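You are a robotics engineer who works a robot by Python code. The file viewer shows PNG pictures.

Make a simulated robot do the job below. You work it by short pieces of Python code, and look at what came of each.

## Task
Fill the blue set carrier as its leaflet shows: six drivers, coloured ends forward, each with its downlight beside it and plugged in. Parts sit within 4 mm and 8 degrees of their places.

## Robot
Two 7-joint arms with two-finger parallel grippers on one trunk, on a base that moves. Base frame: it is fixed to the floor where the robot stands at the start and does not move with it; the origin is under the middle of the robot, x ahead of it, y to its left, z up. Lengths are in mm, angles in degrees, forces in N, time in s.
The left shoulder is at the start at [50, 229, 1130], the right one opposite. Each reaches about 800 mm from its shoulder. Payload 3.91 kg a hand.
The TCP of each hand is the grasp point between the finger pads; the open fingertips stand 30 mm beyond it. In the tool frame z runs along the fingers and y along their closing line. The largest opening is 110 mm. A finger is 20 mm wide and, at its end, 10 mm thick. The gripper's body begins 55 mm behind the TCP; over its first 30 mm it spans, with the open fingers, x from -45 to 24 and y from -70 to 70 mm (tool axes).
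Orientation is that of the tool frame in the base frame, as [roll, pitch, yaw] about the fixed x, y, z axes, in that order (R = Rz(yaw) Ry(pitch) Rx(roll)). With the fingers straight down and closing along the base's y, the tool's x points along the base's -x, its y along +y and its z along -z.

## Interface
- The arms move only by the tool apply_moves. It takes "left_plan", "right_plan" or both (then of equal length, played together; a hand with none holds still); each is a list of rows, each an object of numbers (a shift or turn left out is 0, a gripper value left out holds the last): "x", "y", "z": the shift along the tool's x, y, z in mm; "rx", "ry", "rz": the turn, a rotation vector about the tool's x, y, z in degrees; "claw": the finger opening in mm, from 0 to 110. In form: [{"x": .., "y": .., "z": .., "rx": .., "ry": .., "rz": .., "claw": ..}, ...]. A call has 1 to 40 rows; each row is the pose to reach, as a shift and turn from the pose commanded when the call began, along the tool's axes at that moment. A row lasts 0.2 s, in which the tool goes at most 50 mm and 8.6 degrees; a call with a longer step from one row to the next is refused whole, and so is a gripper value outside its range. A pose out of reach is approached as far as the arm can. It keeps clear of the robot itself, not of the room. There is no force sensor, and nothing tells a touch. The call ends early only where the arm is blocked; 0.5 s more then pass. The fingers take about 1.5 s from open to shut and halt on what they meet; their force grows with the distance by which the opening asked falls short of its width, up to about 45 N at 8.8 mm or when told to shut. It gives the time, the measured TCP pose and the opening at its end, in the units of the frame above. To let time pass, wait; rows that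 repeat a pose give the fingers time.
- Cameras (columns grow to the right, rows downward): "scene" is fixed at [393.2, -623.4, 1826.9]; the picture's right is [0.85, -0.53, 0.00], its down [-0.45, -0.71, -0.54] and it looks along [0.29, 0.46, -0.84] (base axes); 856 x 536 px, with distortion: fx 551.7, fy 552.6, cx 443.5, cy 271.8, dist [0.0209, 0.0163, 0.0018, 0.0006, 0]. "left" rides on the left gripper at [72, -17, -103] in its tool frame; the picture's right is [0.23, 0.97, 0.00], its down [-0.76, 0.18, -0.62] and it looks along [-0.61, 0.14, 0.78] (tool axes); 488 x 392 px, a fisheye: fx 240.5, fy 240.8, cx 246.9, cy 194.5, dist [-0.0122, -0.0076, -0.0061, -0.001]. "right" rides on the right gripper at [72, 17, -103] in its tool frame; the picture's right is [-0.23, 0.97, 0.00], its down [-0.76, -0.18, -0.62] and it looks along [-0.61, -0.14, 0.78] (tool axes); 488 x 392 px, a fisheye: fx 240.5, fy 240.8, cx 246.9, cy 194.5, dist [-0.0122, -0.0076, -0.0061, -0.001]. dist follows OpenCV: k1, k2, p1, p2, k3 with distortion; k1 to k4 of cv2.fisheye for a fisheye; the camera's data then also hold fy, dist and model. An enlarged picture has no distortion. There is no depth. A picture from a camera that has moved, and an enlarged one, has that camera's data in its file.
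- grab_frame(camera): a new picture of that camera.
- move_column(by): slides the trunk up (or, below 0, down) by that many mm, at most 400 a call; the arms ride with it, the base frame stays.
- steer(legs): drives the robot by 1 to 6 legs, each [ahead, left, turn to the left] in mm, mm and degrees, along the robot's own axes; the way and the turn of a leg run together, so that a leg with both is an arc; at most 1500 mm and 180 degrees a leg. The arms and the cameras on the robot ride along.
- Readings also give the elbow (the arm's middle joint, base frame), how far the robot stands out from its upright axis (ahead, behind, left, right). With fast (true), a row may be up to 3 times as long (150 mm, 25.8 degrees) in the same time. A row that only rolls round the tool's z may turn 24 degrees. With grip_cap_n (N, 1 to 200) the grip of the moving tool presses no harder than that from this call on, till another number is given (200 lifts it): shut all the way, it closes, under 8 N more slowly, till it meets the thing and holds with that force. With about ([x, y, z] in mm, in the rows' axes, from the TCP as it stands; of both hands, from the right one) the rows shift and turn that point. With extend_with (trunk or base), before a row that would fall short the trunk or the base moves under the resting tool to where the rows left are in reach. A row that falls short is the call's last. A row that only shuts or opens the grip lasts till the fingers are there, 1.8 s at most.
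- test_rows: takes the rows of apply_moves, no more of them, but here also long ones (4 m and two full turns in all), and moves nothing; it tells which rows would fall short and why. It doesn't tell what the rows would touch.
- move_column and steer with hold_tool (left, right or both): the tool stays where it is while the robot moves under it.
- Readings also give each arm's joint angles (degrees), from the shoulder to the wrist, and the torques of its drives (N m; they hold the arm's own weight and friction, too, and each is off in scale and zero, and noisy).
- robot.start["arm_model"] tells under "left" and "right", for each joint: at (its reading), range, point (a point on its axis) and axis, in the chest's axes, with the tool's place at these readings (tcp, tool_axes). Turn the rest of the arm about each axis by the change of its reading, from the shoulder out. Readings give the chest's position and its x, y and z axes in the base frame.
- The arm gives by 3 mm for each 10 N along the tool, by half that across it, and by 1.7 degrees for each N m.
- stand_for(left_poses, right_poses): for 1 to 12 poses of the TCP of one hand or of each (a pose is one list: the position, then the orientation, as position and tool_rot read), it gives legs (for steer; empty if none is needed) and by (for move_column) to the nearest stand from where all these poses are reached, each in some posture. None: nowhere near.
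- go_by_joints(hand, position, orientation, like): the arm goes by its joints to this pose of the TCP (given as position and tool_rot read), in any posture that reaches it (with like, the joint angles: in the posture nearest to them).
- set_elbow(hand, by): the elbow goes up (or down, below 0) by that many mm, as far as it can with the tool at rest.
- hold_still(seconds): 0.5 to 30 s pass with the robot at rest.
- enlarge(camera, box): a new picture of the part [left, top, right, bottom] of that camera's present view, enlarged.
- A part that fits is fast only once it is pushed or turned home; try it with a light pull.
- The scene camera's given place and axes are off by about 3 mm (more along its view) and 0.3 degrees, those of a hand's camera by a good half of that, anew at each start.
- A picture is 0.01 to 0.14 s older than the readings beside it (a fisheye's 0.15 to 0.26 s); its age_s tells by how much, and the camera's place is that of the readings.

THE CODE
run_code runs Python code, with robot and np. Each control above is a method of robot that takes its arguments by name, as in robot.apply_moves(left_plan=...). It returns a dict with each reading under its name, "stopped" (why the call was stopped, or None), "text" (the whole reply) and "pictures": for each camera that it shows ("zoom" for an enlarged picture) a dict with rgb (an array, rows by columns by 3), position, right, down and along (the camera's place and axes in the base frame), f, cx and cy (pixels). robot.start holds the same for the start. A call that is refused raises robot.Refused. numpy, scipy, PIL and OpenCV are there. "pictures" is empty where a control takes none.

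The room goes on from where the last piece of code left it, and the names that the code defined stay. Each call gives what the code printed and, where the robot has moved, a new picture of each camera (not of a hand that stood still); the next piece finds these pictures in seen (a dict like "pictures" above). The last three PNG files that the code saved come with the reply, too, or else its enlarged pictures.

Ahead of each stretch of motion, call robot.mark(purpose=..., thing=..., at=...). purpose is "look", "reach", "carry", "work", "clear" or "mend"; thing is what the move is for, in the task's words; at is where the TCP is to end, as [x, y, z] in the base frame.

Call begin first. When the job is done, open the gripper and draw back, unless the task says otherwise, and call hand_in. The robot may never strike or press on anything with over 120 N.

Request:
begin()

```text
The code runs in /workdir/runs/start0.
time: 0.0
left_position: [347.3, 55.5, 1038.8]
left_tool_rot: [-180.0, 0.0, -180.0]
left_width: 110.0
left_joint angles: [90.4, 24.8, -71.3, 115.7, -81.2, 106.8, -87.8]
left_joint torques: [12.57, -0.22, 5.66, -0.34, 0.04, 0.06, 0.09]
left_elbow: [337.1, 343.0, 1142.4]
right_position: [384.7, -259.2, 1120.2]
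right_tool_rot: [-179.9, 0.0, -179.9]
right_width: 110.0
right_joint angles: [-20.4, 135.2, 35.5, 110.5, -48.3, 82.0, -140.3]
right_joint torques: [7.55, 3.94, 3.26, -5.21, -0.03, -0.06, 0.06]
right_elbow: [145.6, -439.2, 1338.9]
trunk travel left (down, up): [-350.0, 153.0]
robot x, y, heading: [-2.2, 1.1, -0.2]
stands out: [432.0, 295.0, 405.0, 514.0]
chest position: [0.1, -0.9, 1130.0]
chest axes: [[1.0, 0.0, 0.0], [0.0, 1.0, 0.0], [0.0, 0.0, 1.0]]
at 0 s; pictures: scene, right, left
```

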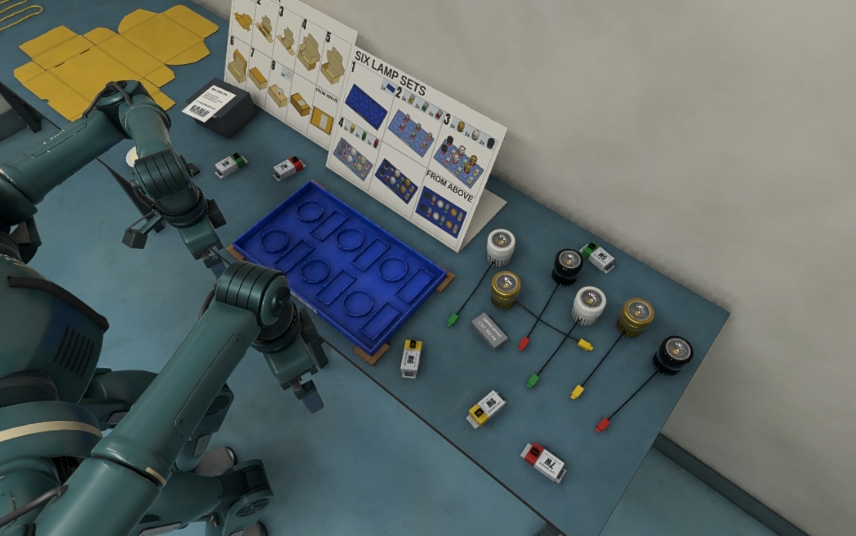

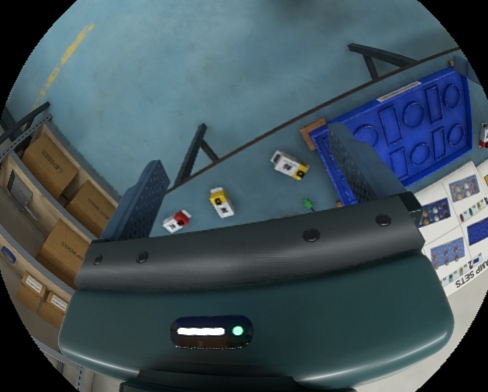

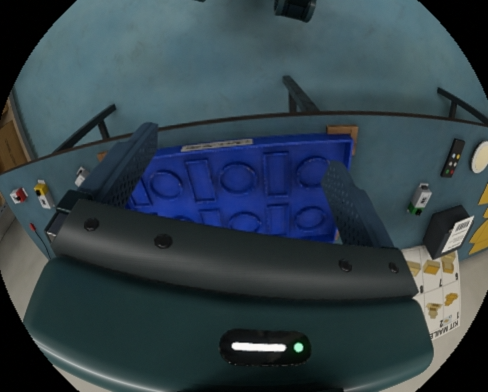

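```python
import numpy as np, cv2
from PIL import Image
def sv(p,name):
    Image.fromarray(p['rgb']).save(name)
print(robot.start.keys())
print(robot.start['arm_model'])
z=robot.enlarge(camera='scene',box=[320,40,515,255]); sv(z['pictures']['zoom'],'a.png'); print(z['text']); print({k:v for k,v in z['pictures']['zoom'].items() if k!='rgb'}, z['pictures']['zoom']['rgb'].shape)
z=robot.enlarge(camera='scene',box=[380,75,510,180]); sv(z['pictures']['zoom'],'b.png')
z=robot.enlarge(camera='scene',box=[325,110,500,245]); sv(z['pictures']['zoom'],'c.png')
```

```text
dict_keys(['stopped', 'text', 'time', 'left_position', 'left_tool_rot', 'left_width', 'left_joint angles', 'left_joint torques', 'left_elbow', 'right_position', 'right_tool_rot', 'right_width', 'right_joint angles', 'right_joint torques', 'right_elbow', 'trunk travel left (down, up)', 'robot x, y, heading', 'stands out', 'chest position', 'chest axes', 'pictures', 'arm_model'])
{'left': {'at': [90.41, 24.83, -71.26, 115.65, -81.22, 106.83, -87.81], 'range': [[-66.0, 170.0], [-23.0, 147.0], [-147.0, 147.0], [2.0, 144.0], [-164.0, 164.0], [-115.0, 115.0], [-172.0, 172.0]], 'point': [[50.0, 164.6, 0.0], [50.0, 229.0, 0.0], [134.4, 268.0, 0.6], [339.2, 342.0, 8.5], [355.5, 250.3, 39.2], [348.1, 55.1, 98.2], [348.1, 55.1, 43.2]], 'axis': [[0.0, -1.0, 0.0], [-0.0072, 0.0, 1.0], [-0.9076, -0.4199, -0.0065], [0.1417, -0.2915, -0.946], [0.0366, 0.9565, -0.2893], [0.9993, -0.0382, 0.0001], [-0.0001, -0.0002, 1.0]], 'slides': [False, False, False, False, False, False, False], 'tcp': [348.1, 55.2, -91.8], 'tool_axes': [[-1.0, -0.0001, -0.0001], [-0.0001, 1.0, 0.0002], [0.0001, 0.0002, -1.0]]}, 'right': {'at': [-20.35, 135.25, 35.47, 110.49, -48.27, 81.96, -140.29], 'range': [[-66.0, 170.0], [-23.0, 147.0], [-147.0, 147.0],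 [2.0, 144.0], [-164.0, 164.0], [-115.0, 115.0], [-172.0, 172.0]], 'point': [[50.0, -164.6, 0.0], [50.0, -229.0, 0.0], [73.0, -294.5, 61.9], [144.7, -439.0, 208.4], [228.8, -388.6, 208.2], [384.2, -259.6, 179.7], [384.2, -259.5, 124.7]], 'axis': [[0.0, -1.0, 0.0], [-0.9376, 0.0, 0.3478], [0.247, -0.704, 0.6658], [-0.3447, 0.5784, 0.7394], [0.7619, 0.6325, -0.1396], [-0.6387, 0.7694, 0.0007], [-0.0002, 0.0007, -1.0]], 'slides': [False, False, False, False, False, False, False], 'tcp': [384.2, -259.4, -10.3], 'tool_axes': [[-1.0, 0.0002, 0.0002], [0.0002, 1.0, 0.0007], [-0.0002, 0.0007, -1.0]]}}
2.50 times; it has an f, cx and cy of its own
{'position': array([ 393.2, -623.4, 1826.9]), 'right': array([ 0.8458, -0.5335,  0.    ]), 'down': array([-0.4484, -0.7108, -0.5419]), 'along': array([ 0.2891,  0.4583, -0.8405]), 'f': 1381.9, 'cx': 493.0, 'cy': 578.6, 'age_s': 0.116} (537, 856, 3)
at 0 s; pictures: a.png, b.png, c.png
```

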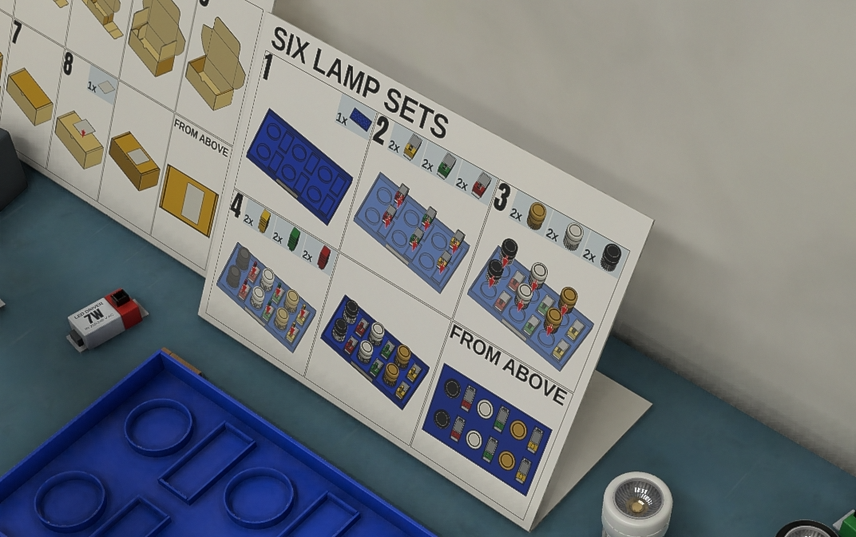

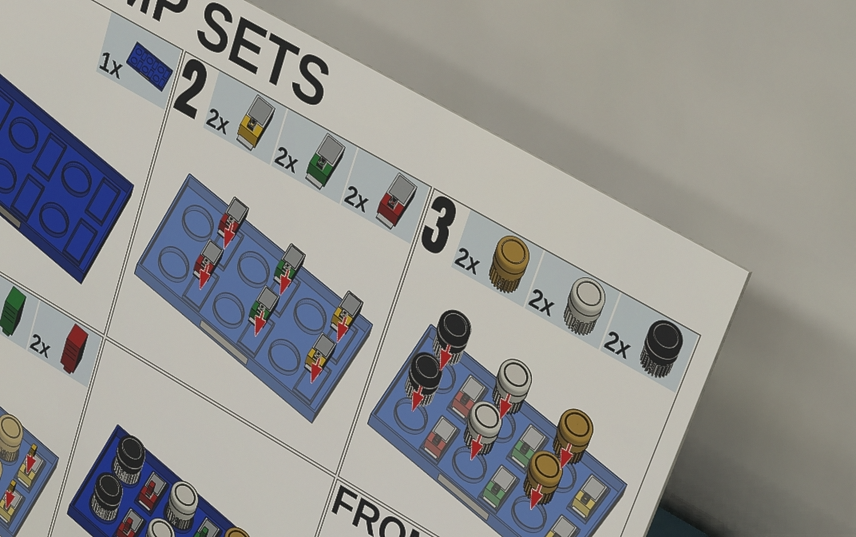

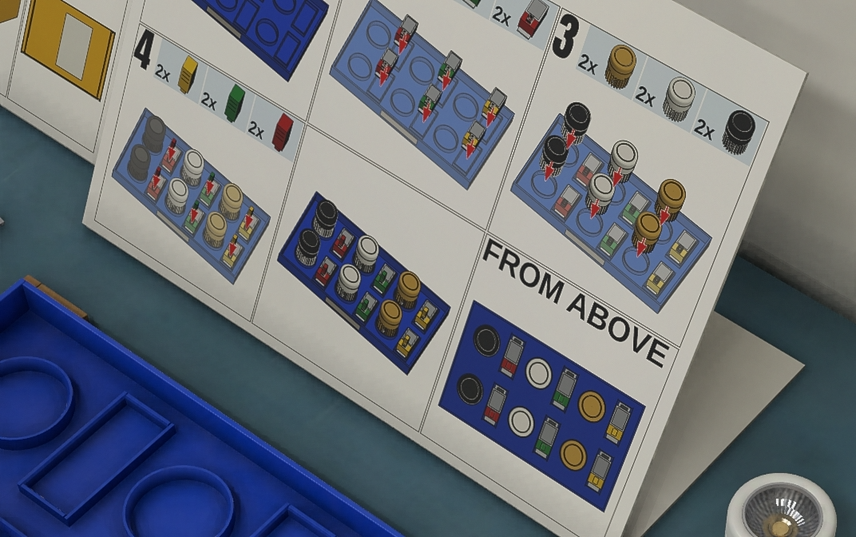

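```python
z=robot.enlarge(camera='scene',box=[405,170,485,240]); sv(z['pictures']['zoom'],'a.png')
z=robot.enlarge(camera='scene',box=[325,115,425,205]); sv(z['pictures']['zoom'],'b.png')
z=robot.enlarge(camera='scene',box=[380,80,450,160]); sv(z['pictures']['zoom'],'c.png')
```

```text
at 0 s; pictures: a.png, b.png, c.png
```

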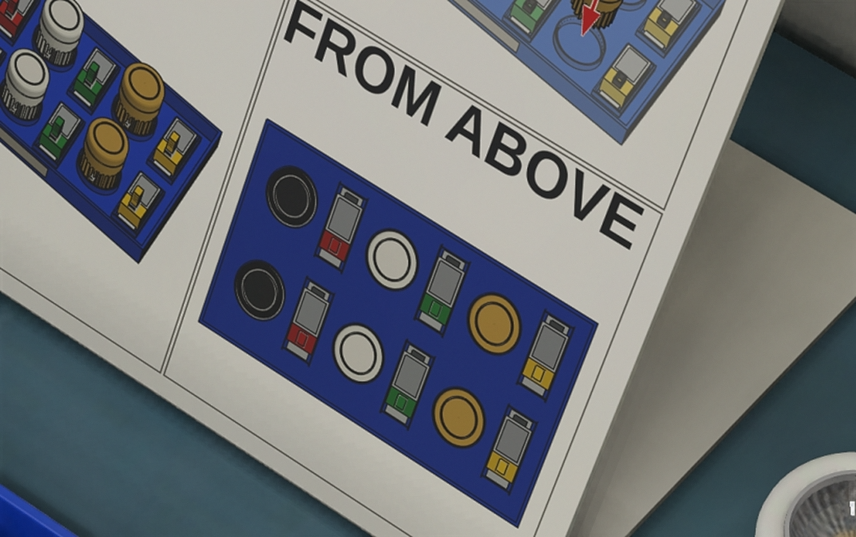

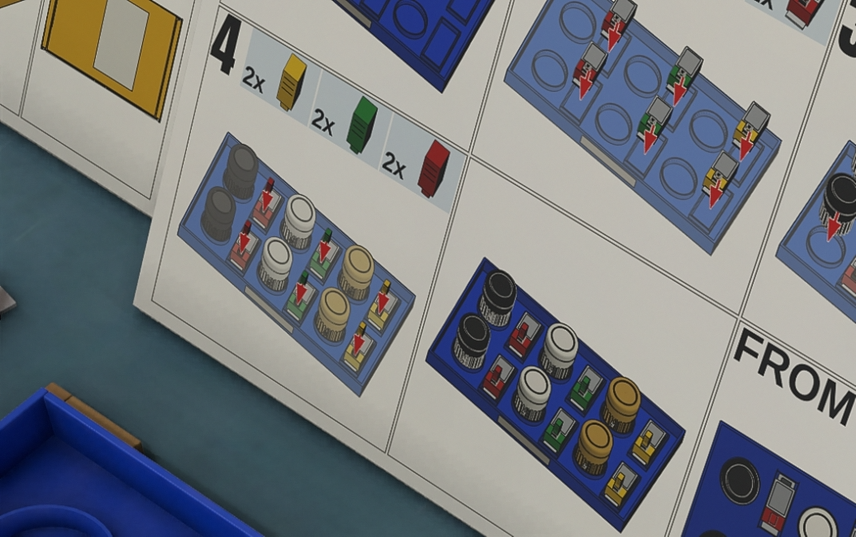

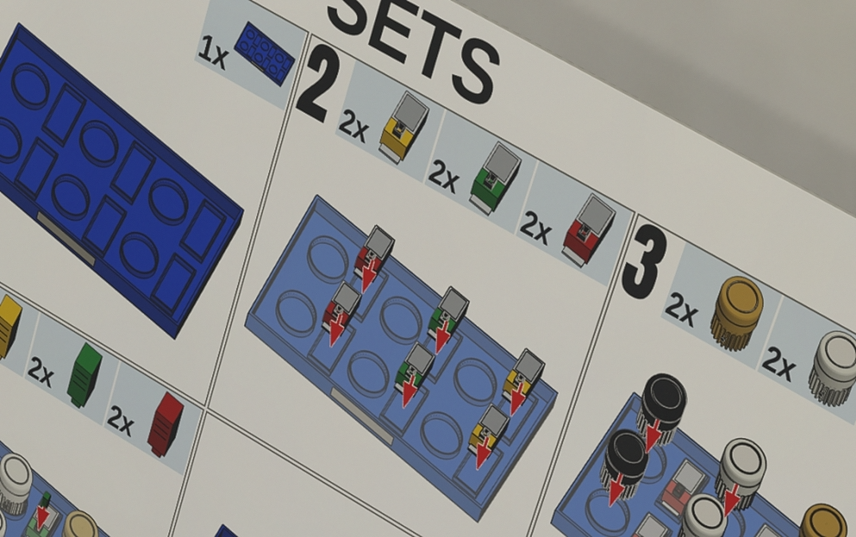

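```python
z=robot.enlarge(camera='scene',box=[215,170,465,370]); sv(z['pictures']['zoom'],'a.png')
z=robot.enlarge(camera='scene',box=[430,215,710,440]); sv(z['pictures']['zoom'],'b.png')
z=robot.enlarge(camera='scene',box=[380,320,590,490]); sv(z['pictures']['zoom'],'c.png')
```

```text
at 0 s; pictures: a.png, b.png, c.png
```

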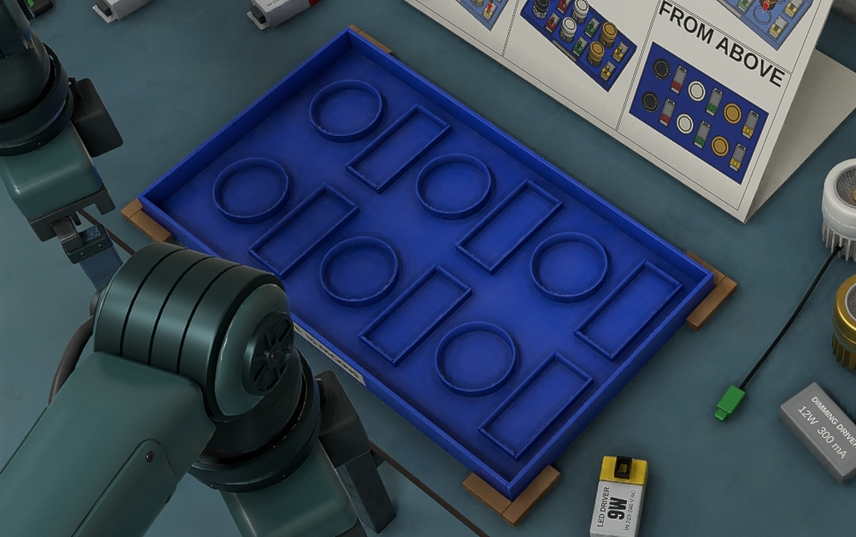

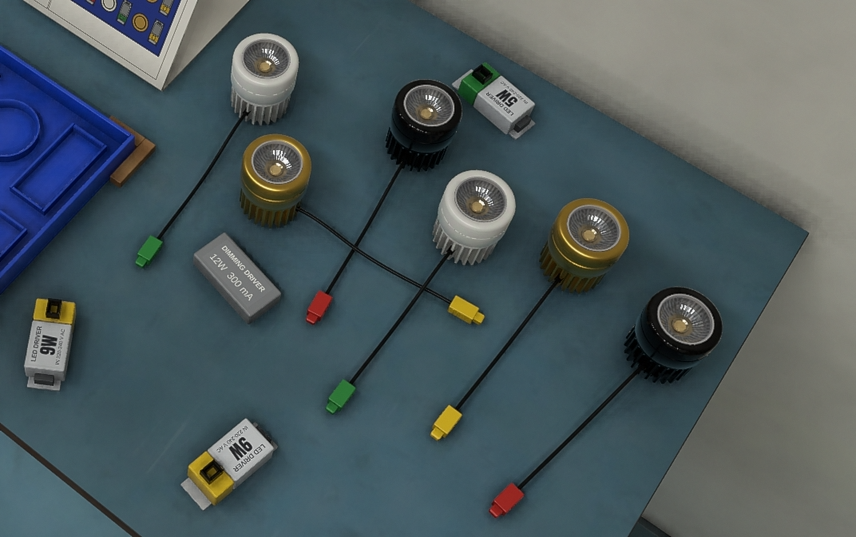

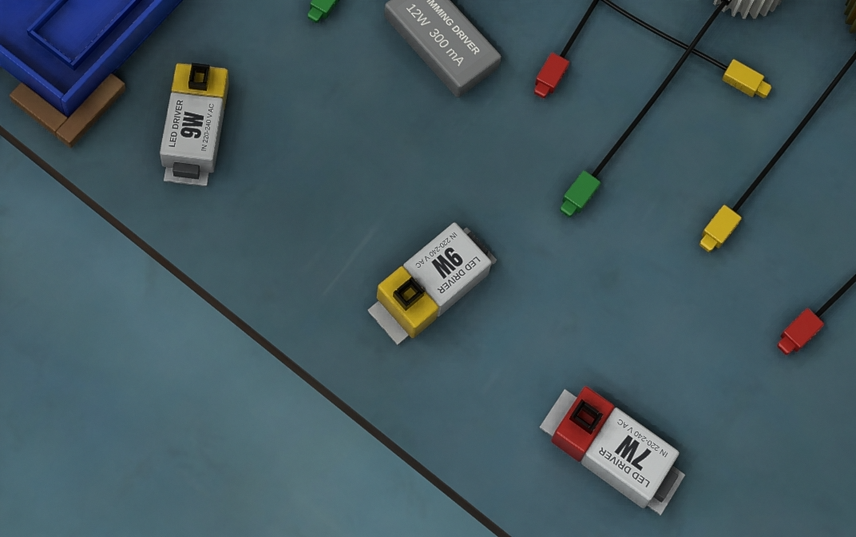

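```python
z=robot.enlarge(camera='scene',box=[460,380,520,435]); sv(z['pictures']['zoom'],'a.png'); print(z['text'])
z=robot.enlarge(camera='scene',box=[510,325,620,440]); sv(z['pictures']['zoom'],'b.png')
z=robot.enlarge(camera='scene',box=[205,135,315,195]); sv(z['pictures']['zoom'],'c.png')
```

```text
9.83 times; it has an f, cx and cy of its own
at 0 s; pictures: a.png, b.png, c.png
```

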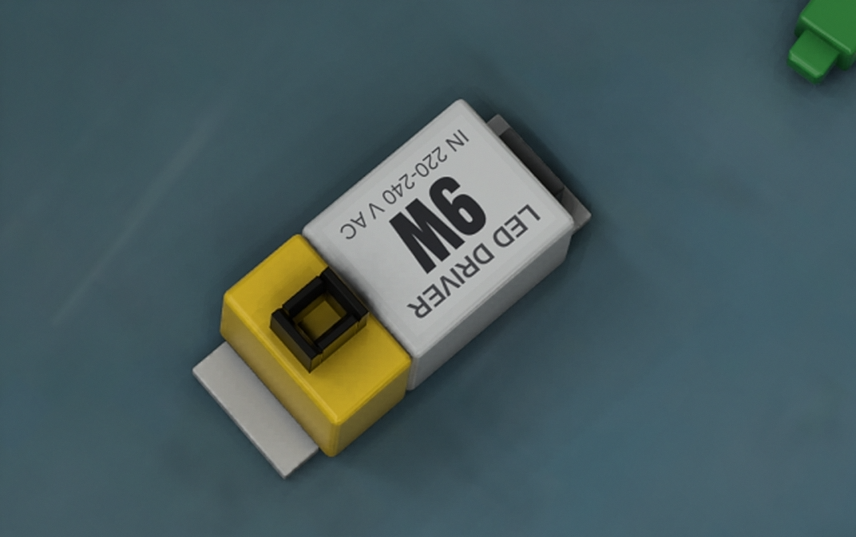

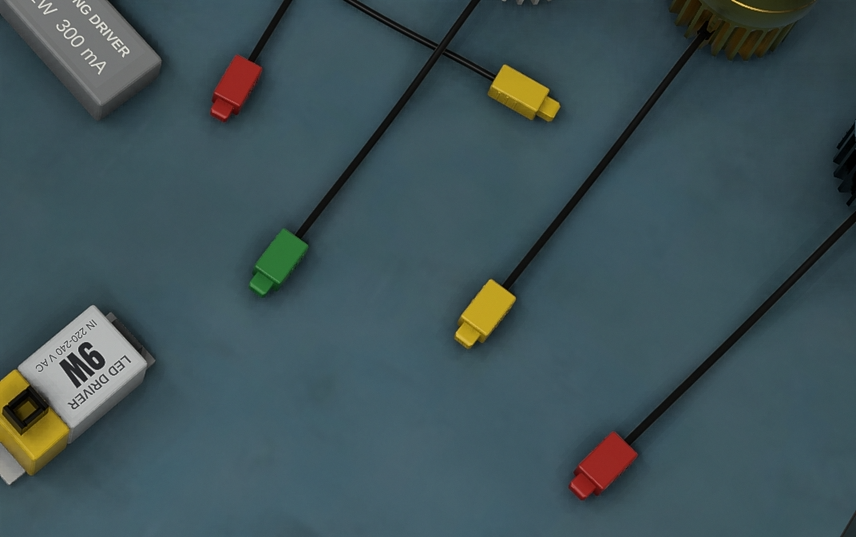

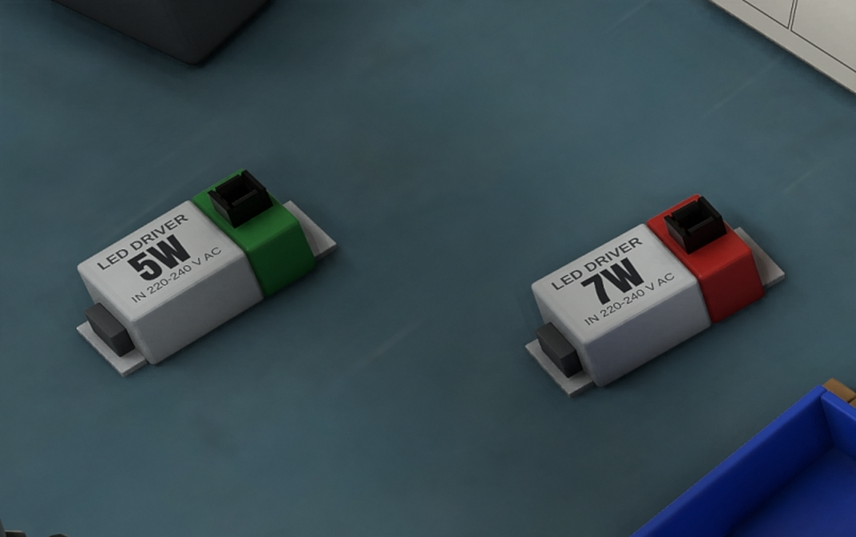

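```python
from scipy.spatial.transform import Rotation as Rot
from scipy.optimize import least_squares
import pickle
np.set_printoptions(precision=1,suppress=True,linewidth=160)
def camR(p):
    M=np.array([p['right'],p['down'],p['along']],float).T
    u,s,vt=np.linalg.svd(M); return u@vt
def ray(p,uv):
    uv=np.array(uv,float).reshape(-1,1,2)
    fx=p['f']; fy=p.get('fy',fx)
    K=np.array([[fx,0,p['cx']],[0,fy,p['cy']],[0,0,1.]])
    if 'dist' in p and p['dist'] is not None:
        if 'fish' in str(p.get('model','')):
            n=cv2.fisheye.undistortPoints(uv,K,np.array(p['dist'],float))
        else: n=cv2.undistortPoints(uv,K,np.array(p['dist'],float))
        n=n.reshape(-1,2)
    else:
        n=(uv.reshape(-1,2)-[p['cx'],p['cy']])/[fx,fy]
    d=np.c_[n,np.ones(len(n))]@camR(p).T
    return d/np.linalg.norm(d,axis=1,keepdims=True)
def onz(p,uv,z):
    d=ray(p,uv); o=np.array(p['position'],float)
    r=o+d*((z-o[2])/d[:,2])[:,None]
    return r[0] if np.ndim(uv)==1 else r
def proj(p,P):
    P=np.array(P,float); one=P.ndim==1
    c=(P.reshape(-1,3)-p['position'])@camR(p)
    fx=p['f']; fy=p.get('fy',fx)
    K=np.array([[fx,0,p['cx']],[0,fy,p['cy']],[0,0,1.]])
    if 'dist' in p and p['dist'] is not None:
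        if 'fish' in str(p.get('model','')):
            r=np.hypot(c[:,0],c[:,1]); th=np.arctan2(r,c[:,2]); k=p['dist']
            td=th*(1+k[0]*th**2+k[1]*th**4+k[2]*th**6+k[3]*th**8)
            uv=c[:,:2]*(td/np.maximum(r,1e-9))[:,None]*[fx,fy]+[p['cx'],p['cy']]
        else:
            uv=cv2.projectPoints(c.reshape(-1,1,3),np.zeros(3),np.zeros(3),K,np.array(p['dist'],float))[0].reshape(-1,2)
    else: uv=c[:,:2]/c[:,2:]*[fx,fy]+[p['cx'],p['cy']]
    return uv[0] if one else uv
def tri(obs):
    A=np.zeros((3,3));b=np.zeros(3);L=[]
    for p,uv in obs:
        d=ray(p,uv)[0];o=np.array(p['position'],float);M=np.eye(3)-np.outer(d,d);A+=M;b+=M@o;L.append((M,o))
    X=np.linalg.solve(A,b)
    return X,[round(float(np.linalg.norm(M@(X-o))),2) for M,o in L]
def zoom(cam,box,name=None):
    z=robot.enlarge(camera=cam,box=[int(round(v)) for v in box])['pictures']['zoom']
    if name: sv(z,name)
    return z
S0=robot.start['pictures']
for k in S0: print(k,{a:b for a,b in S0[k].items() if a!='rgb'})
zl1=zoom('left',[250,110,380,250],'a.png')
zl2=zoom('left',[120,120,260,240],'b.png')
zr1=zoom('right',[270,50,488,220],'c.png')
```

```text
scene {'position': array([ 393.2, -623.4, 1826.9]), 'right': array([ 0.8, -0.5,  0. ]), 'down': array([-0.4, -0.7, -0.5]), 'along': array([ 0.3,  0.5, -0.8]), 'f': 551.7, 'cx': 443.5, 'cy': 271.8, 'fy': 552.6, 'dist': array([0., 0., 0., 0., 0.]), 'model': 'radial', 'age_s': 0.116}
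right {'position': array([ 311. , -242.9, 1223.8]), 'right': array([0.2, 1. , 0. ]), 'down': array([ 0.8, -0.2,  0.6]), 'along': array([ 0.6, -0.1, -0.8]), 'f': 240.5, 'cx': 246.9, 'cy': 194.5, 'fy': 240.8, 'dist': array([-0., -0., -0., -0.]), 'model': 'fisheye', 'age_s': 0.259}
left {'position': array([ 275.1,   38.2, 1141.8]), 'right': array([-0.2,  1. ,  0. ]), 'down': array([0.8, 0.2, 0.6]), 'along': array([ 0.6,  0.1, -0.8]), 'f': 240.5, 'cx': 246.9, 'cy': 194.5, 'fy': 240.8, 'dist': array([-0., -0., -0., -0.]), 'model': 'fisheye', 'age_s': 0.178}
at 0 s; pictures: a.png, b.png, c.png
```

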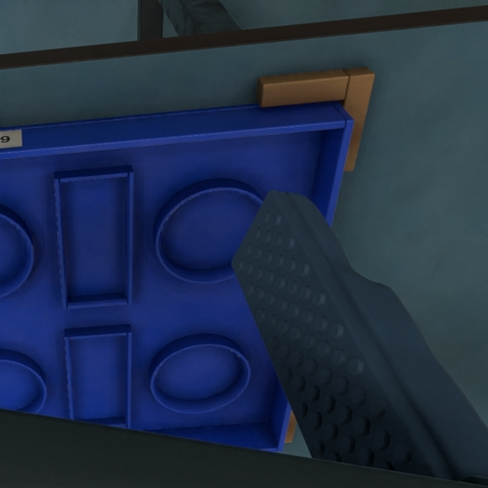

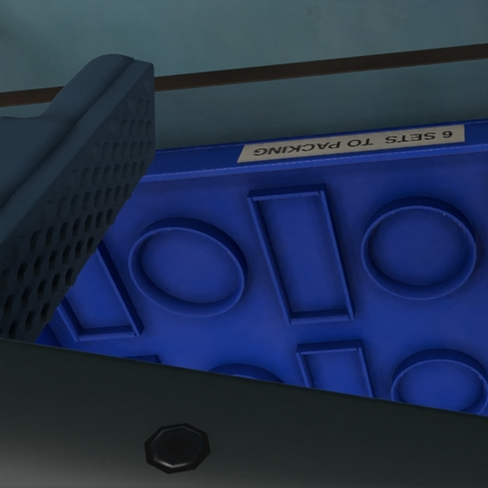

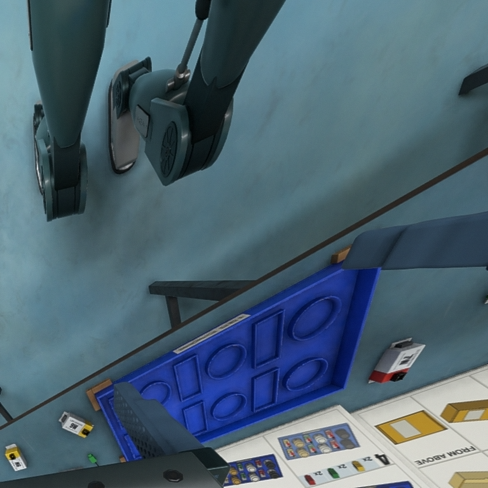

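```python
def big(p,name,s=2,crop=None,grid=0):
    im=p['rgb'] if isinstance(p,dict) else p
    x0=y0=0
    if crop is not None:
        x0,y0,x1,y1=crop; im=im[y0:y1,x0:x1]
    im=cv2.resize(im,None,fx=s,fy=s,interpolation=cv2.INTER_CUBIC)
    Image.fromarray(im).save(name)
zs1=zoom('scene',[222,175,362,300],'a.png')
zs2=zoom('scene',[300,230,460,370],'b.png')
big(zl1,'c.png')
for z in (zs1,zs2,zl1,zl2): print({a:b for a,b in z.items() if a!='rgb'},z['rgb'].shape)
```

```text
{'position': array([ 393.2, -623.4, 1826.9]), 'right': array([ 0.8, -0.5,  0. ]), 'down': array([-0.4, -0.7, -0.5]), 'along': array([ 0.3,  0.5, -0.8]), 'f': 2371.7, 'cx': 1077.8, 'cy': 415.5, 'age_s': 0.116} (537, 856, 3)
{'position': array([ 393.2, -623.4, 1826.9]), 'right': array([ 0.8, -0.5,  0. ]), 'down': array([-0.4, -0.7, -0.5]), 'along': array([ 0.3,  0.5, -0.8]), 'f': 2119.6, 'cx': 671.8, 'cy': 160.4, 'age_s': 0.116} (537, 856, 3)
{'position': array([ 275.1,   38.2, 1141.8]), 'right': array([-0.2,  1. ,  0. ]), 'down': array([0.8, 0.2, 0.6]), 'along': array([ 0.6,  0.1, -0.8]), 'f': 716.8, 'cx': 4.2, 'cy': 298.1, 'age_s': 0.178} (488, 488, 3)
{'position': array([ 275.1,   38.2, 1141.8]), 'right': array([-0.2,  1. ,  0. ]), 'down': array([0.8, 0.2, 0.6]), 'along': array([ 0.6,  0.1, -0.8]), 'f': 732.4, 'cx': 446.5, 'cy': 296.8, 'age_s': 0.178} (488, 488, 3)
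at 0 s; pictures: a.png, b.png, c.png
```

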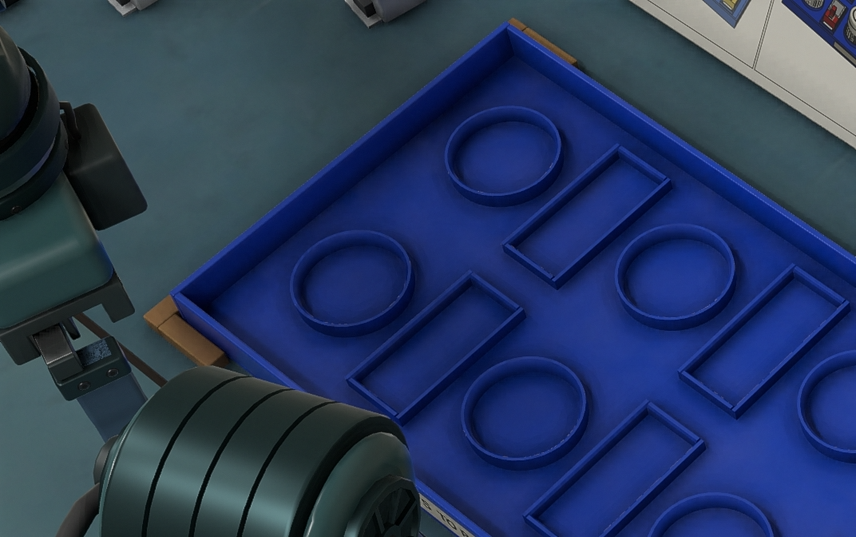

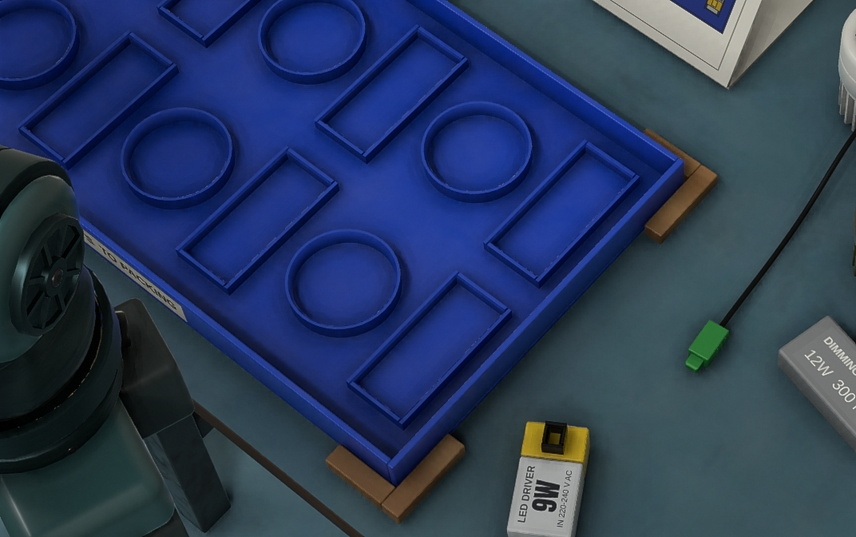

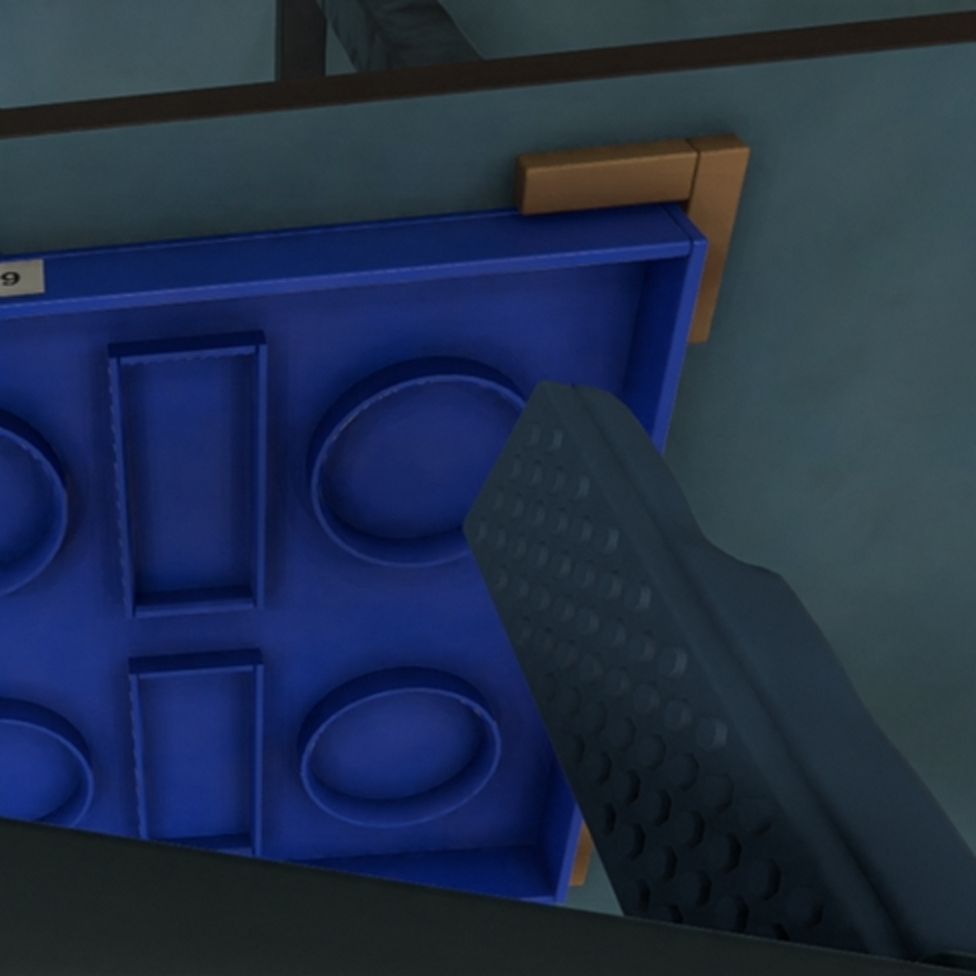

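```python
h=lambda u,v:((u+.5)/2-.5,(v+.5)/2-.5)
print('tray near-left top',tri([(zs1,(172,294)),(zl1,h(707,240))]))
print('tray far-left top',tri([(zs1,(508,22)),(zl1,h(564,903))]))
print('wood outer',tri([(zs1,(143,316)),(zl1,h(749,147))]))
print('pocket L near, near-left',tri([(zs1,(346,378)),(zl1,h(267,345))]))
print('pocket L near, far-left',tri([(zs1,(471,270)),(zl1,h(263,606))]))
print('pocket L near, far-right',tri([(zs1,(525,309)),(zl1,h(132,618))]))
print('pocket L far, near-left',tri([(zs1,(502,244)),(zl1,h(262,662))]))
print('pocket L far, near-right',tri([(zs1,(557,283)),(zl1,h(130,672))]))
```

```text
tray near-left top (array([378.8, 230.8, 830.3]), [2.02, 2.02])
tray far-left top (array([605.7, 309.6, 829.6]), [2.22, 2.22])
wood outer (array([360.5, 236.8, 816.7]), [2.37, 2.37])
pocket L near, near-left (array([434.6, 144.3, 817.2]), [2.08, 2.08])
pocket L near, far-left (array([517.4, 173.2, 815.8]), [2.67, 2.67])
pocket L near, far-right (array([531.1, 136.9, 814.3]), [2.08, 2.08])
pocket L far, near-left (array([538.6, 180.6, 815.2]), [2.69, 2.69])
pocket L far, near-right (array([552.4, 142.7, 814.2]), [2.55, 2.55])
at 0 s; pictures: none, as the robot has not moved
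```

```python
def ortho(pics,z,xr,yr,s=1.0,ang=0,org=(0,0)):
    # rows: x decreasing downward ; cols: y decreasing to right (as seen by robot)
    H=int((xr[1]-xr[0])*s);W=int((yr[1]-yr[0])*s)
    xs=xr[1]-(np.arange(H)+.5)/s; ys=yr[1]-(np.arange(W)+.5)/s
    X,Y=np.meshgrid(xs,ys,indexing='ij')
    c,sn=np.cos(np.radians(ang)),np.sin(np.radians(ang))
    P=np.c_[(org[0]+c*X-sn*Y).ravel(),(org[1]+sn*X+c*Y).ravel(),np.full(X.size,z)]
    out=np.zeros((H,W,3),np.uint8)
    for p in pics:
        cc=(P-p['position'])@camR(p)
        uv=proj(p,P).astype(np.float32).reshape(H,W,2)
        im=cv2.remap(p['rgb'],uv[...,0],uv[...,1],cv2.INTER_CUBIC)
        hh,ww=p['rgb'].shape[:2]
        m=(uv[...,0]>1)&(uv[...,0]<ww-2)&(uv[...,1]>1)&(uv[...,1]<hh-2)&(cc[:,2].reshape(H,W)>0)
        out[m]=im[m]
    return out
def gridon(im,xr,yr,s,step=100,col=(255,255,0)):
    im=im.copy()
    ov=im.copy()
    for x in np.arange(np.ceil(xr[0]/step)*step,xr[1],step):
        r=int(round((xr[1]-x)*s-.5)); cv2.line(ov,(0,r),(im.shape[1],r),col,1)
    for y in np.arange(np.ceil(yr[0]/step)*step,yr[1],step):
        c=int(round((yr[1]-y)*s-.5)); cv2.line(ov,(c,0),(c,im.shape[0]),col,1)
    im=cv2.addWeighted(im,.7,ov,.3,0)
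    for x in np.arange(np.ceil(xr[0]/step)*step,xr[1],step):
        r=int(round((xr[1]-x)*s-.5)); cv2.putText(im,'%g'%x,(2,r-2),0,.4,col,1)
    for y in np.arange(np.ceil(yr[0]/step)*step,yr[1],step):
        c=int(round((yr[1]-y)*s-.5)); cv2.putText(im,'%g'%y,(c+2,12),0,.4,col,1)
    return im
tiles=[S0['scene']]
for x in range(100,760,200):
    for y in range(100,536,125):
        tiles.append(zoom('scene',[x-5,y-5,min(856,x+205),min(536,y+130)]))
xr=(200,1200);yr=(-850,750)
Image.fromarray(gridon(ortho(tiles,805,xr,yr,1),xr,yr,1)).save('a.png')
```

```text
at 0 s; pictures: a.png
```

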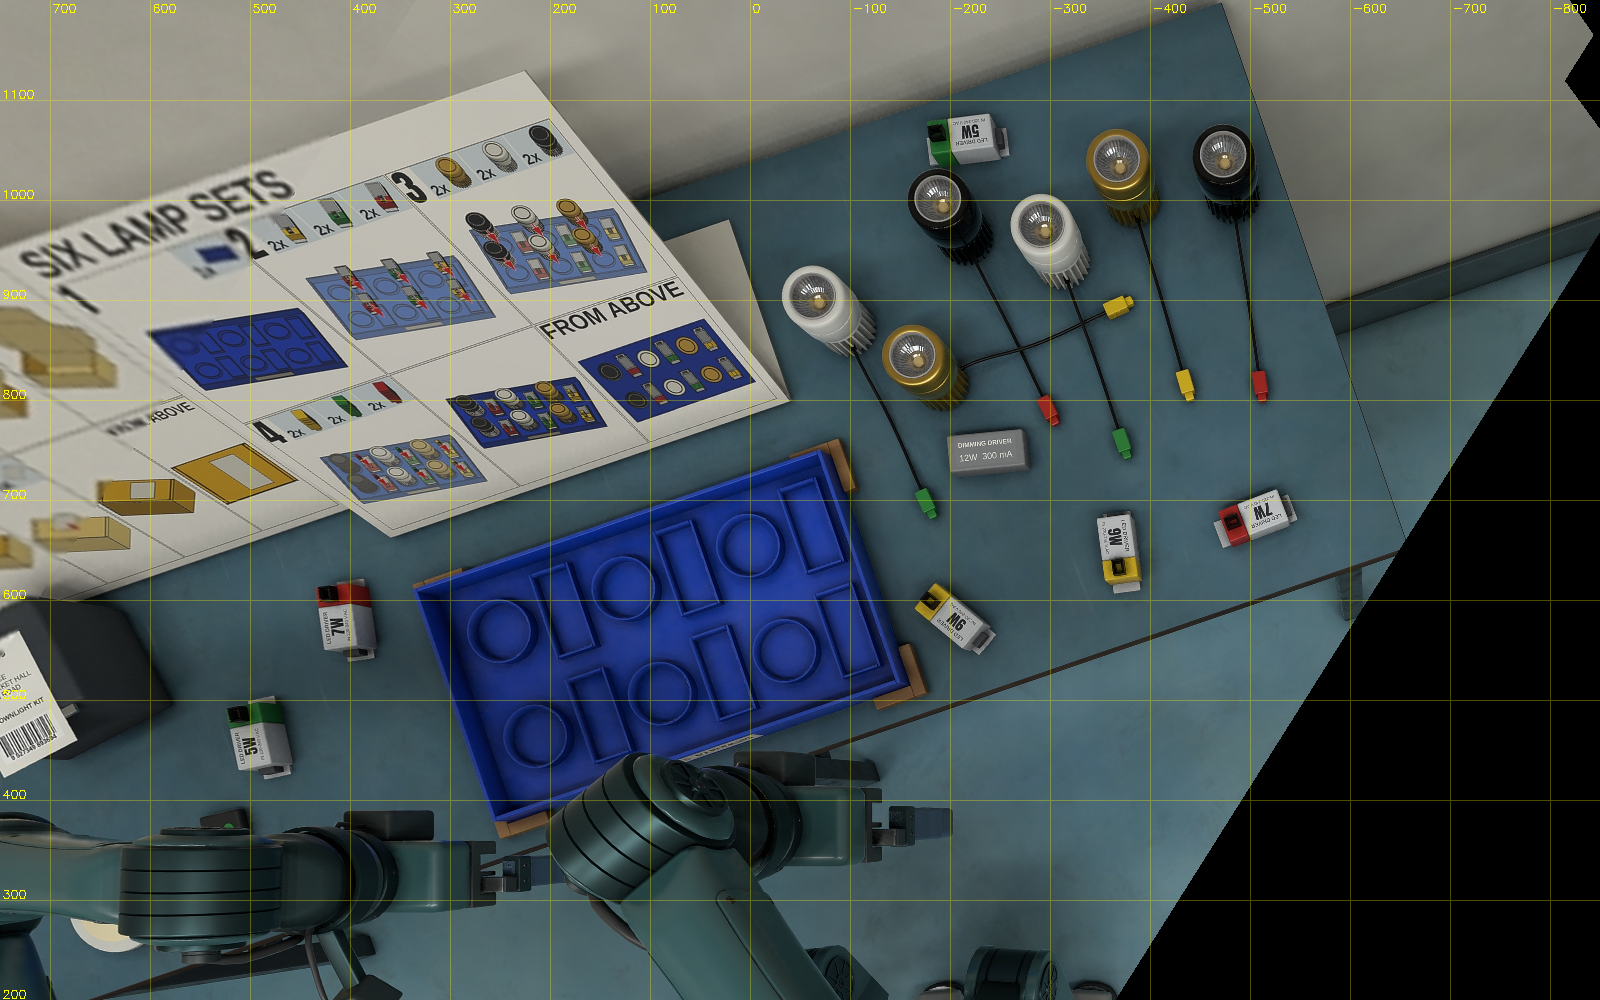

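```python
za=zoom('scene',[335,115,385,150],'a.png')
zb=zoom('scene',[378,160,422,202],'b.png')
zc=zoom('scene',[515,295,600,360],'c.png')
```

```text
at 0 s; pictures: a.png, b.png, c.png
```

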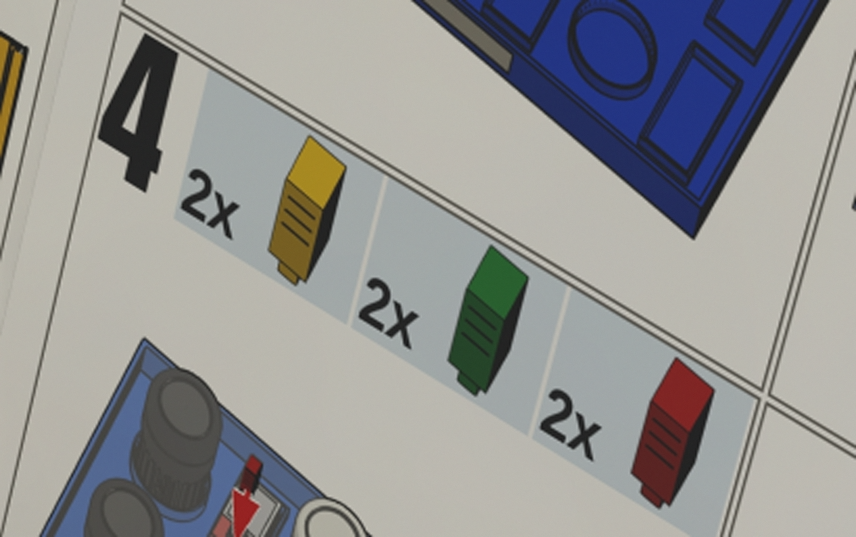

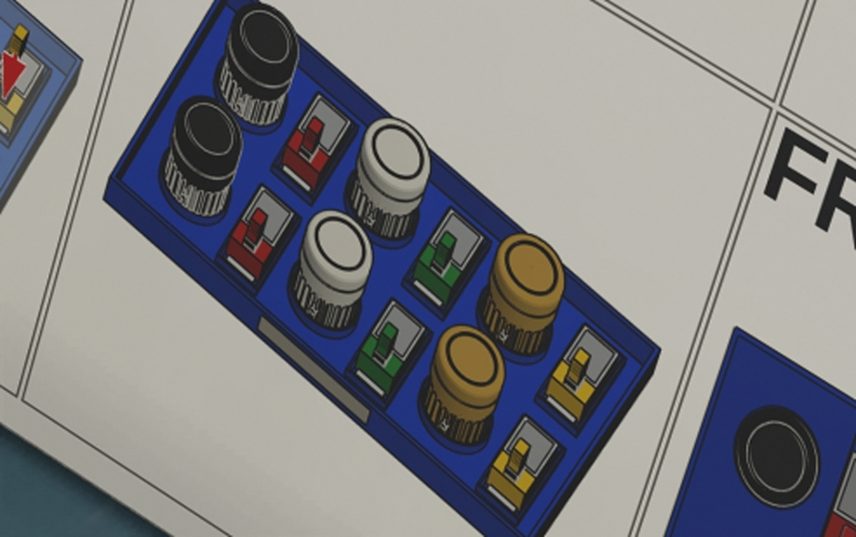

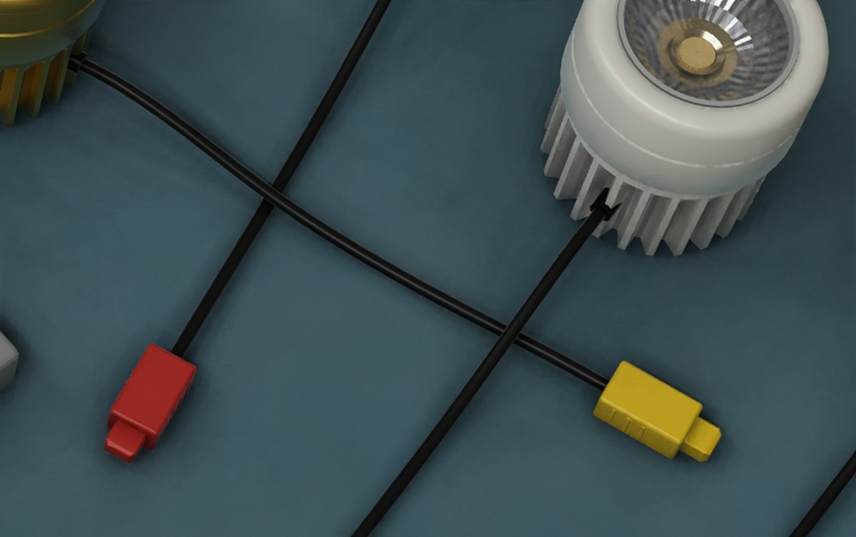

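```python
pk={'f1':(zs1,[(346,378),(471,270),(525,309),None]),
    'b1':(zs1,[(502,244),(618,144),(672,179),(557,283)]),
    'b2':(zs1,[(677,372),(794,264),(852,302),(737,414)]),
    'f2':(zs2,[(176,249),(286,146),(340,184),(228,289)]),
    'f3':(zs2,[(346,382),(456,271),(513,311),(403,425)]),
    'b3':(zs2,[(484,243),(585,140),(640,176),(540,283)])}
ANG=19.0
def Rz(a): return Rot.from_euler('z',a,degrees=True).as_matrix()
def toT(P): return np.array(P,float)@Rz(ANG)
def toB(P): return np.array(P,float)@Rz(ANG).T
for k,(p,l) in pk.items():
    print(k,[toT(onz(p,q,815.5))[:2] for q in l if q])
print('tray',[toT(onz(p,q,830))[:2] for p,q in [(zs1,(172,294)),(zs1,(508,22)),(zs2,(684,160)),(zs2,(391,468))]])
print('rings',[toT(onz(p,q,815.5))[:2] for p,q in [(zs1,(351,277)),(zs1,(503,151)),(zs1,(523,408)),(zs1,(675,271)),(zs2,(343,277)),(zs2,(477,148))]])
print('feet', onz(S0['scene'],(235,455),30), onz(S0['scene'],(265,530),30))
print('feet r', onz(zr1,(120,172),10), onz(zr1,(48,205),10),onz(zr1,(165,183),350),onz(zr1,(55,220),350))
xr=(380,1000);yr=(-850,420)
Image.fromarray(gridon(ortho(tiles,805,xr,yr,1.3,ANG),xr,yr,1.3)).save('a.png')
zoom('scene',[0,150,400,536],'b.png');
```

```text
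f1 [array([460.3,  -2.4]), array([548.,  -2.]), array([548.1, -42.5])]
b1 [array([570.2,  -2.3]), array([657.6,  -2. ]), array([658.6, -42.1]), array([570.4, -43.5])]
b2 [array([ 569.2, -132.1]), array([ 657.7, -132.4]), array([ 658.5, -172.8]), array([ 569.7, -173.8])]
f2 [array([ 460.3, -132. ]), array([ 547.2, -131.6]), array([ 547.9, -173.3]), array([ 460.3, -172.5])]
f3 [array([ 459.5, -261.9]), array([ 546.8, -262. ]), array([ 547.5, -302.9]), array([ 459.9, -302.6])]
b3 [array([ 569.8, -262.2]), array([ 657.1, -261.9]), array([ 657.9, -301.8]), array([ 569.9, -303. ])]
tray [array([435.1,  97.1]), array([674.7,  97.9]), array([ 674.5, -320.2]), array([ 434. , -320.3])]
rings [array([505.2,  44. ]), array([614.8,  43.5]), array([504.3, -86.4]), array([615. , -86.5]), array([ 505.2, -216.3]), array([ 614.4, -217.4])]
feet [ 82.9 126.2  30. ] [  81.2 -127.9   30. ]
feet r [ 74.6 118.5  10. ] [  93.  -149.2   10. ] [186.5 133.3 350. ] [ 186.2 -161.6  350. ]
at 0 s; pictures: a.png, b.png
```

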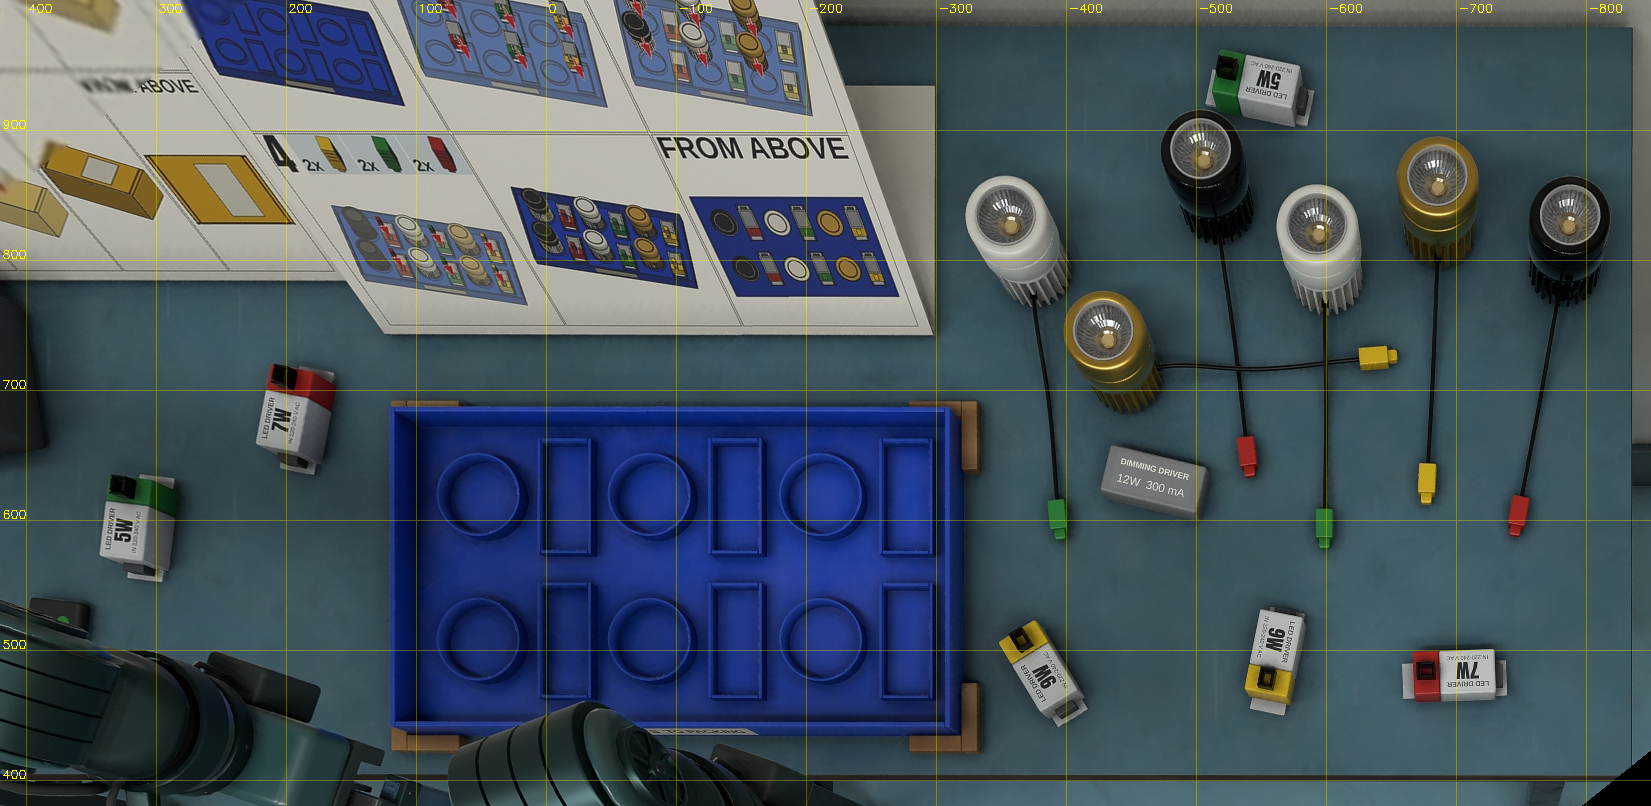

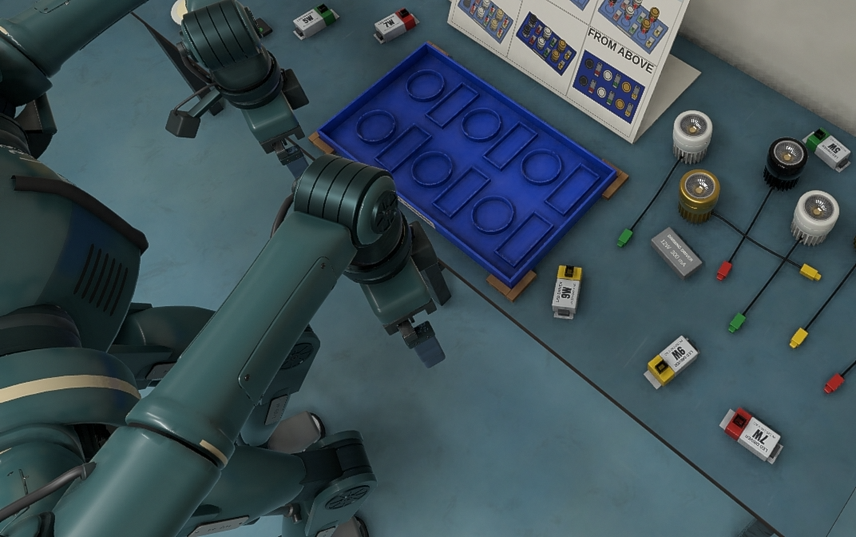

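```python
r=S0['right'];l=S0['left']
print('legs',toT(onz(r,(203,125),20)),toT(onz(r,(350,47),20)),toT(onz(l,(286,77),20)),toT(onz(l,(113,105),20)),toT(onz(l,(440,90),20)))
AM=robot.start['arm_model']
def fk(hand,q,full=False):
    m=AM[hand];R=np.eye(3);t=np.zeros(3);pts=[]
    for i in range(7):
        a=np.array(m['axis'][i]);a=a/np.linalg.norm(a);p=np.array(m['point'][i])
        pts.append(R@p+t)
        Ri=Rot.from_rotvec(a*np.radians(q[i]-m['at'][i])).as_matrix()
        t=R@(p-Ri@p)+t;R=R@Ri
    P=R@np.array(m['tcp'])+t;RR=R@np.array(m['tool_axes']).T
    return (P,RR,np.array(pts)) if full else (P,RR)
for hnd in AM:
    p=np.array(AM[hnd]['point']);print(hnd,np.linalg.norm(p[3]-p[1]),np.linalg.norm(p[5]-p[3]),np.linalg.norm(p[5]-AM[hnd]['tcp']))
    q=np.array(AM[hnd]['at']);q[3]=2;P,RR,pts=fk(hnd,q,True);print(np.linalg.norm(pts[5]-pts[1]))
    q[3]=25;P,RR,pts=fk(hnd,q,True);print(np.linalg.norm(pts[5]-pts[1]))
D0=np.diag([-1.,1,-1])
def HR(psi,tilt=0,roll=0):
    # hand orientation in base frame; psi in table frame. tilt>0: fingers lean away from the camera side (camera goes down)
    return Rz(ANG+psi)@D0@Rot.from_euler('y',-tilt,degrees=True).as_matrix()@Rot.from_euler('x',roll,degrees=True).as_matrix()
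print(HR(-19,30)[:,2])
def rpy(R): return Rot.from_matrix(R).as_euler('xyz',degrees=True)
def pose6(PT,R): return [float(v) for v in list(toB(PT))+list(rpy(R))]
print(robot.stand_for(right_poses=[pose6([932,-548,850],HR(-106)),pose6([614,-152,850],HR(0))])['text'])
print(robot.stand_for(right_poses=[pose6([794,-781,880],HR(180)),pose6([614,44,880],HR(180))]))
print(robot.stand_for(left_poses=[pose6([674,191,850],HR(164)),pose6([594,313,850],HR(169)),pose6([614,-22,850],HR(0)),pose6([504,-152,850],HR(0))])['text'])
```

```text
legs [ 497.2 -785.7   20. ] [504.8  96.7  20. ] [493.8 106.3  20. ] [ 491.6 -782.8   20. ] [ 505.3 1056.9   20. ]
left 310.608901997351 300.72730172034596 190.00002631578766
610.6300587014665
604.2303426486377
right 310.64231843069933 300.6132066293828 190.00010526312875
610.549150588688
604.1517015808843
[ 0.5  0.  -0.9]
legs: [[375.0, -375.0, 0.0], [0.0, 0.0, 90.0]]
by: -200.0
{'stopped': None, 'text': 'legs: [[300.0, -300.0, 0.0], [0.0, 0.0, 90.0]]\nby: 0.0', 'legs': [[300.0, -300.0, 0.0], [0.0, 0.0, 90.0]], 'by': 0.0, 'pictures': {}}
legs: [[75.0, 0.0, 0.0]]
by: 0.0
at 0 s; pictures: scene
```

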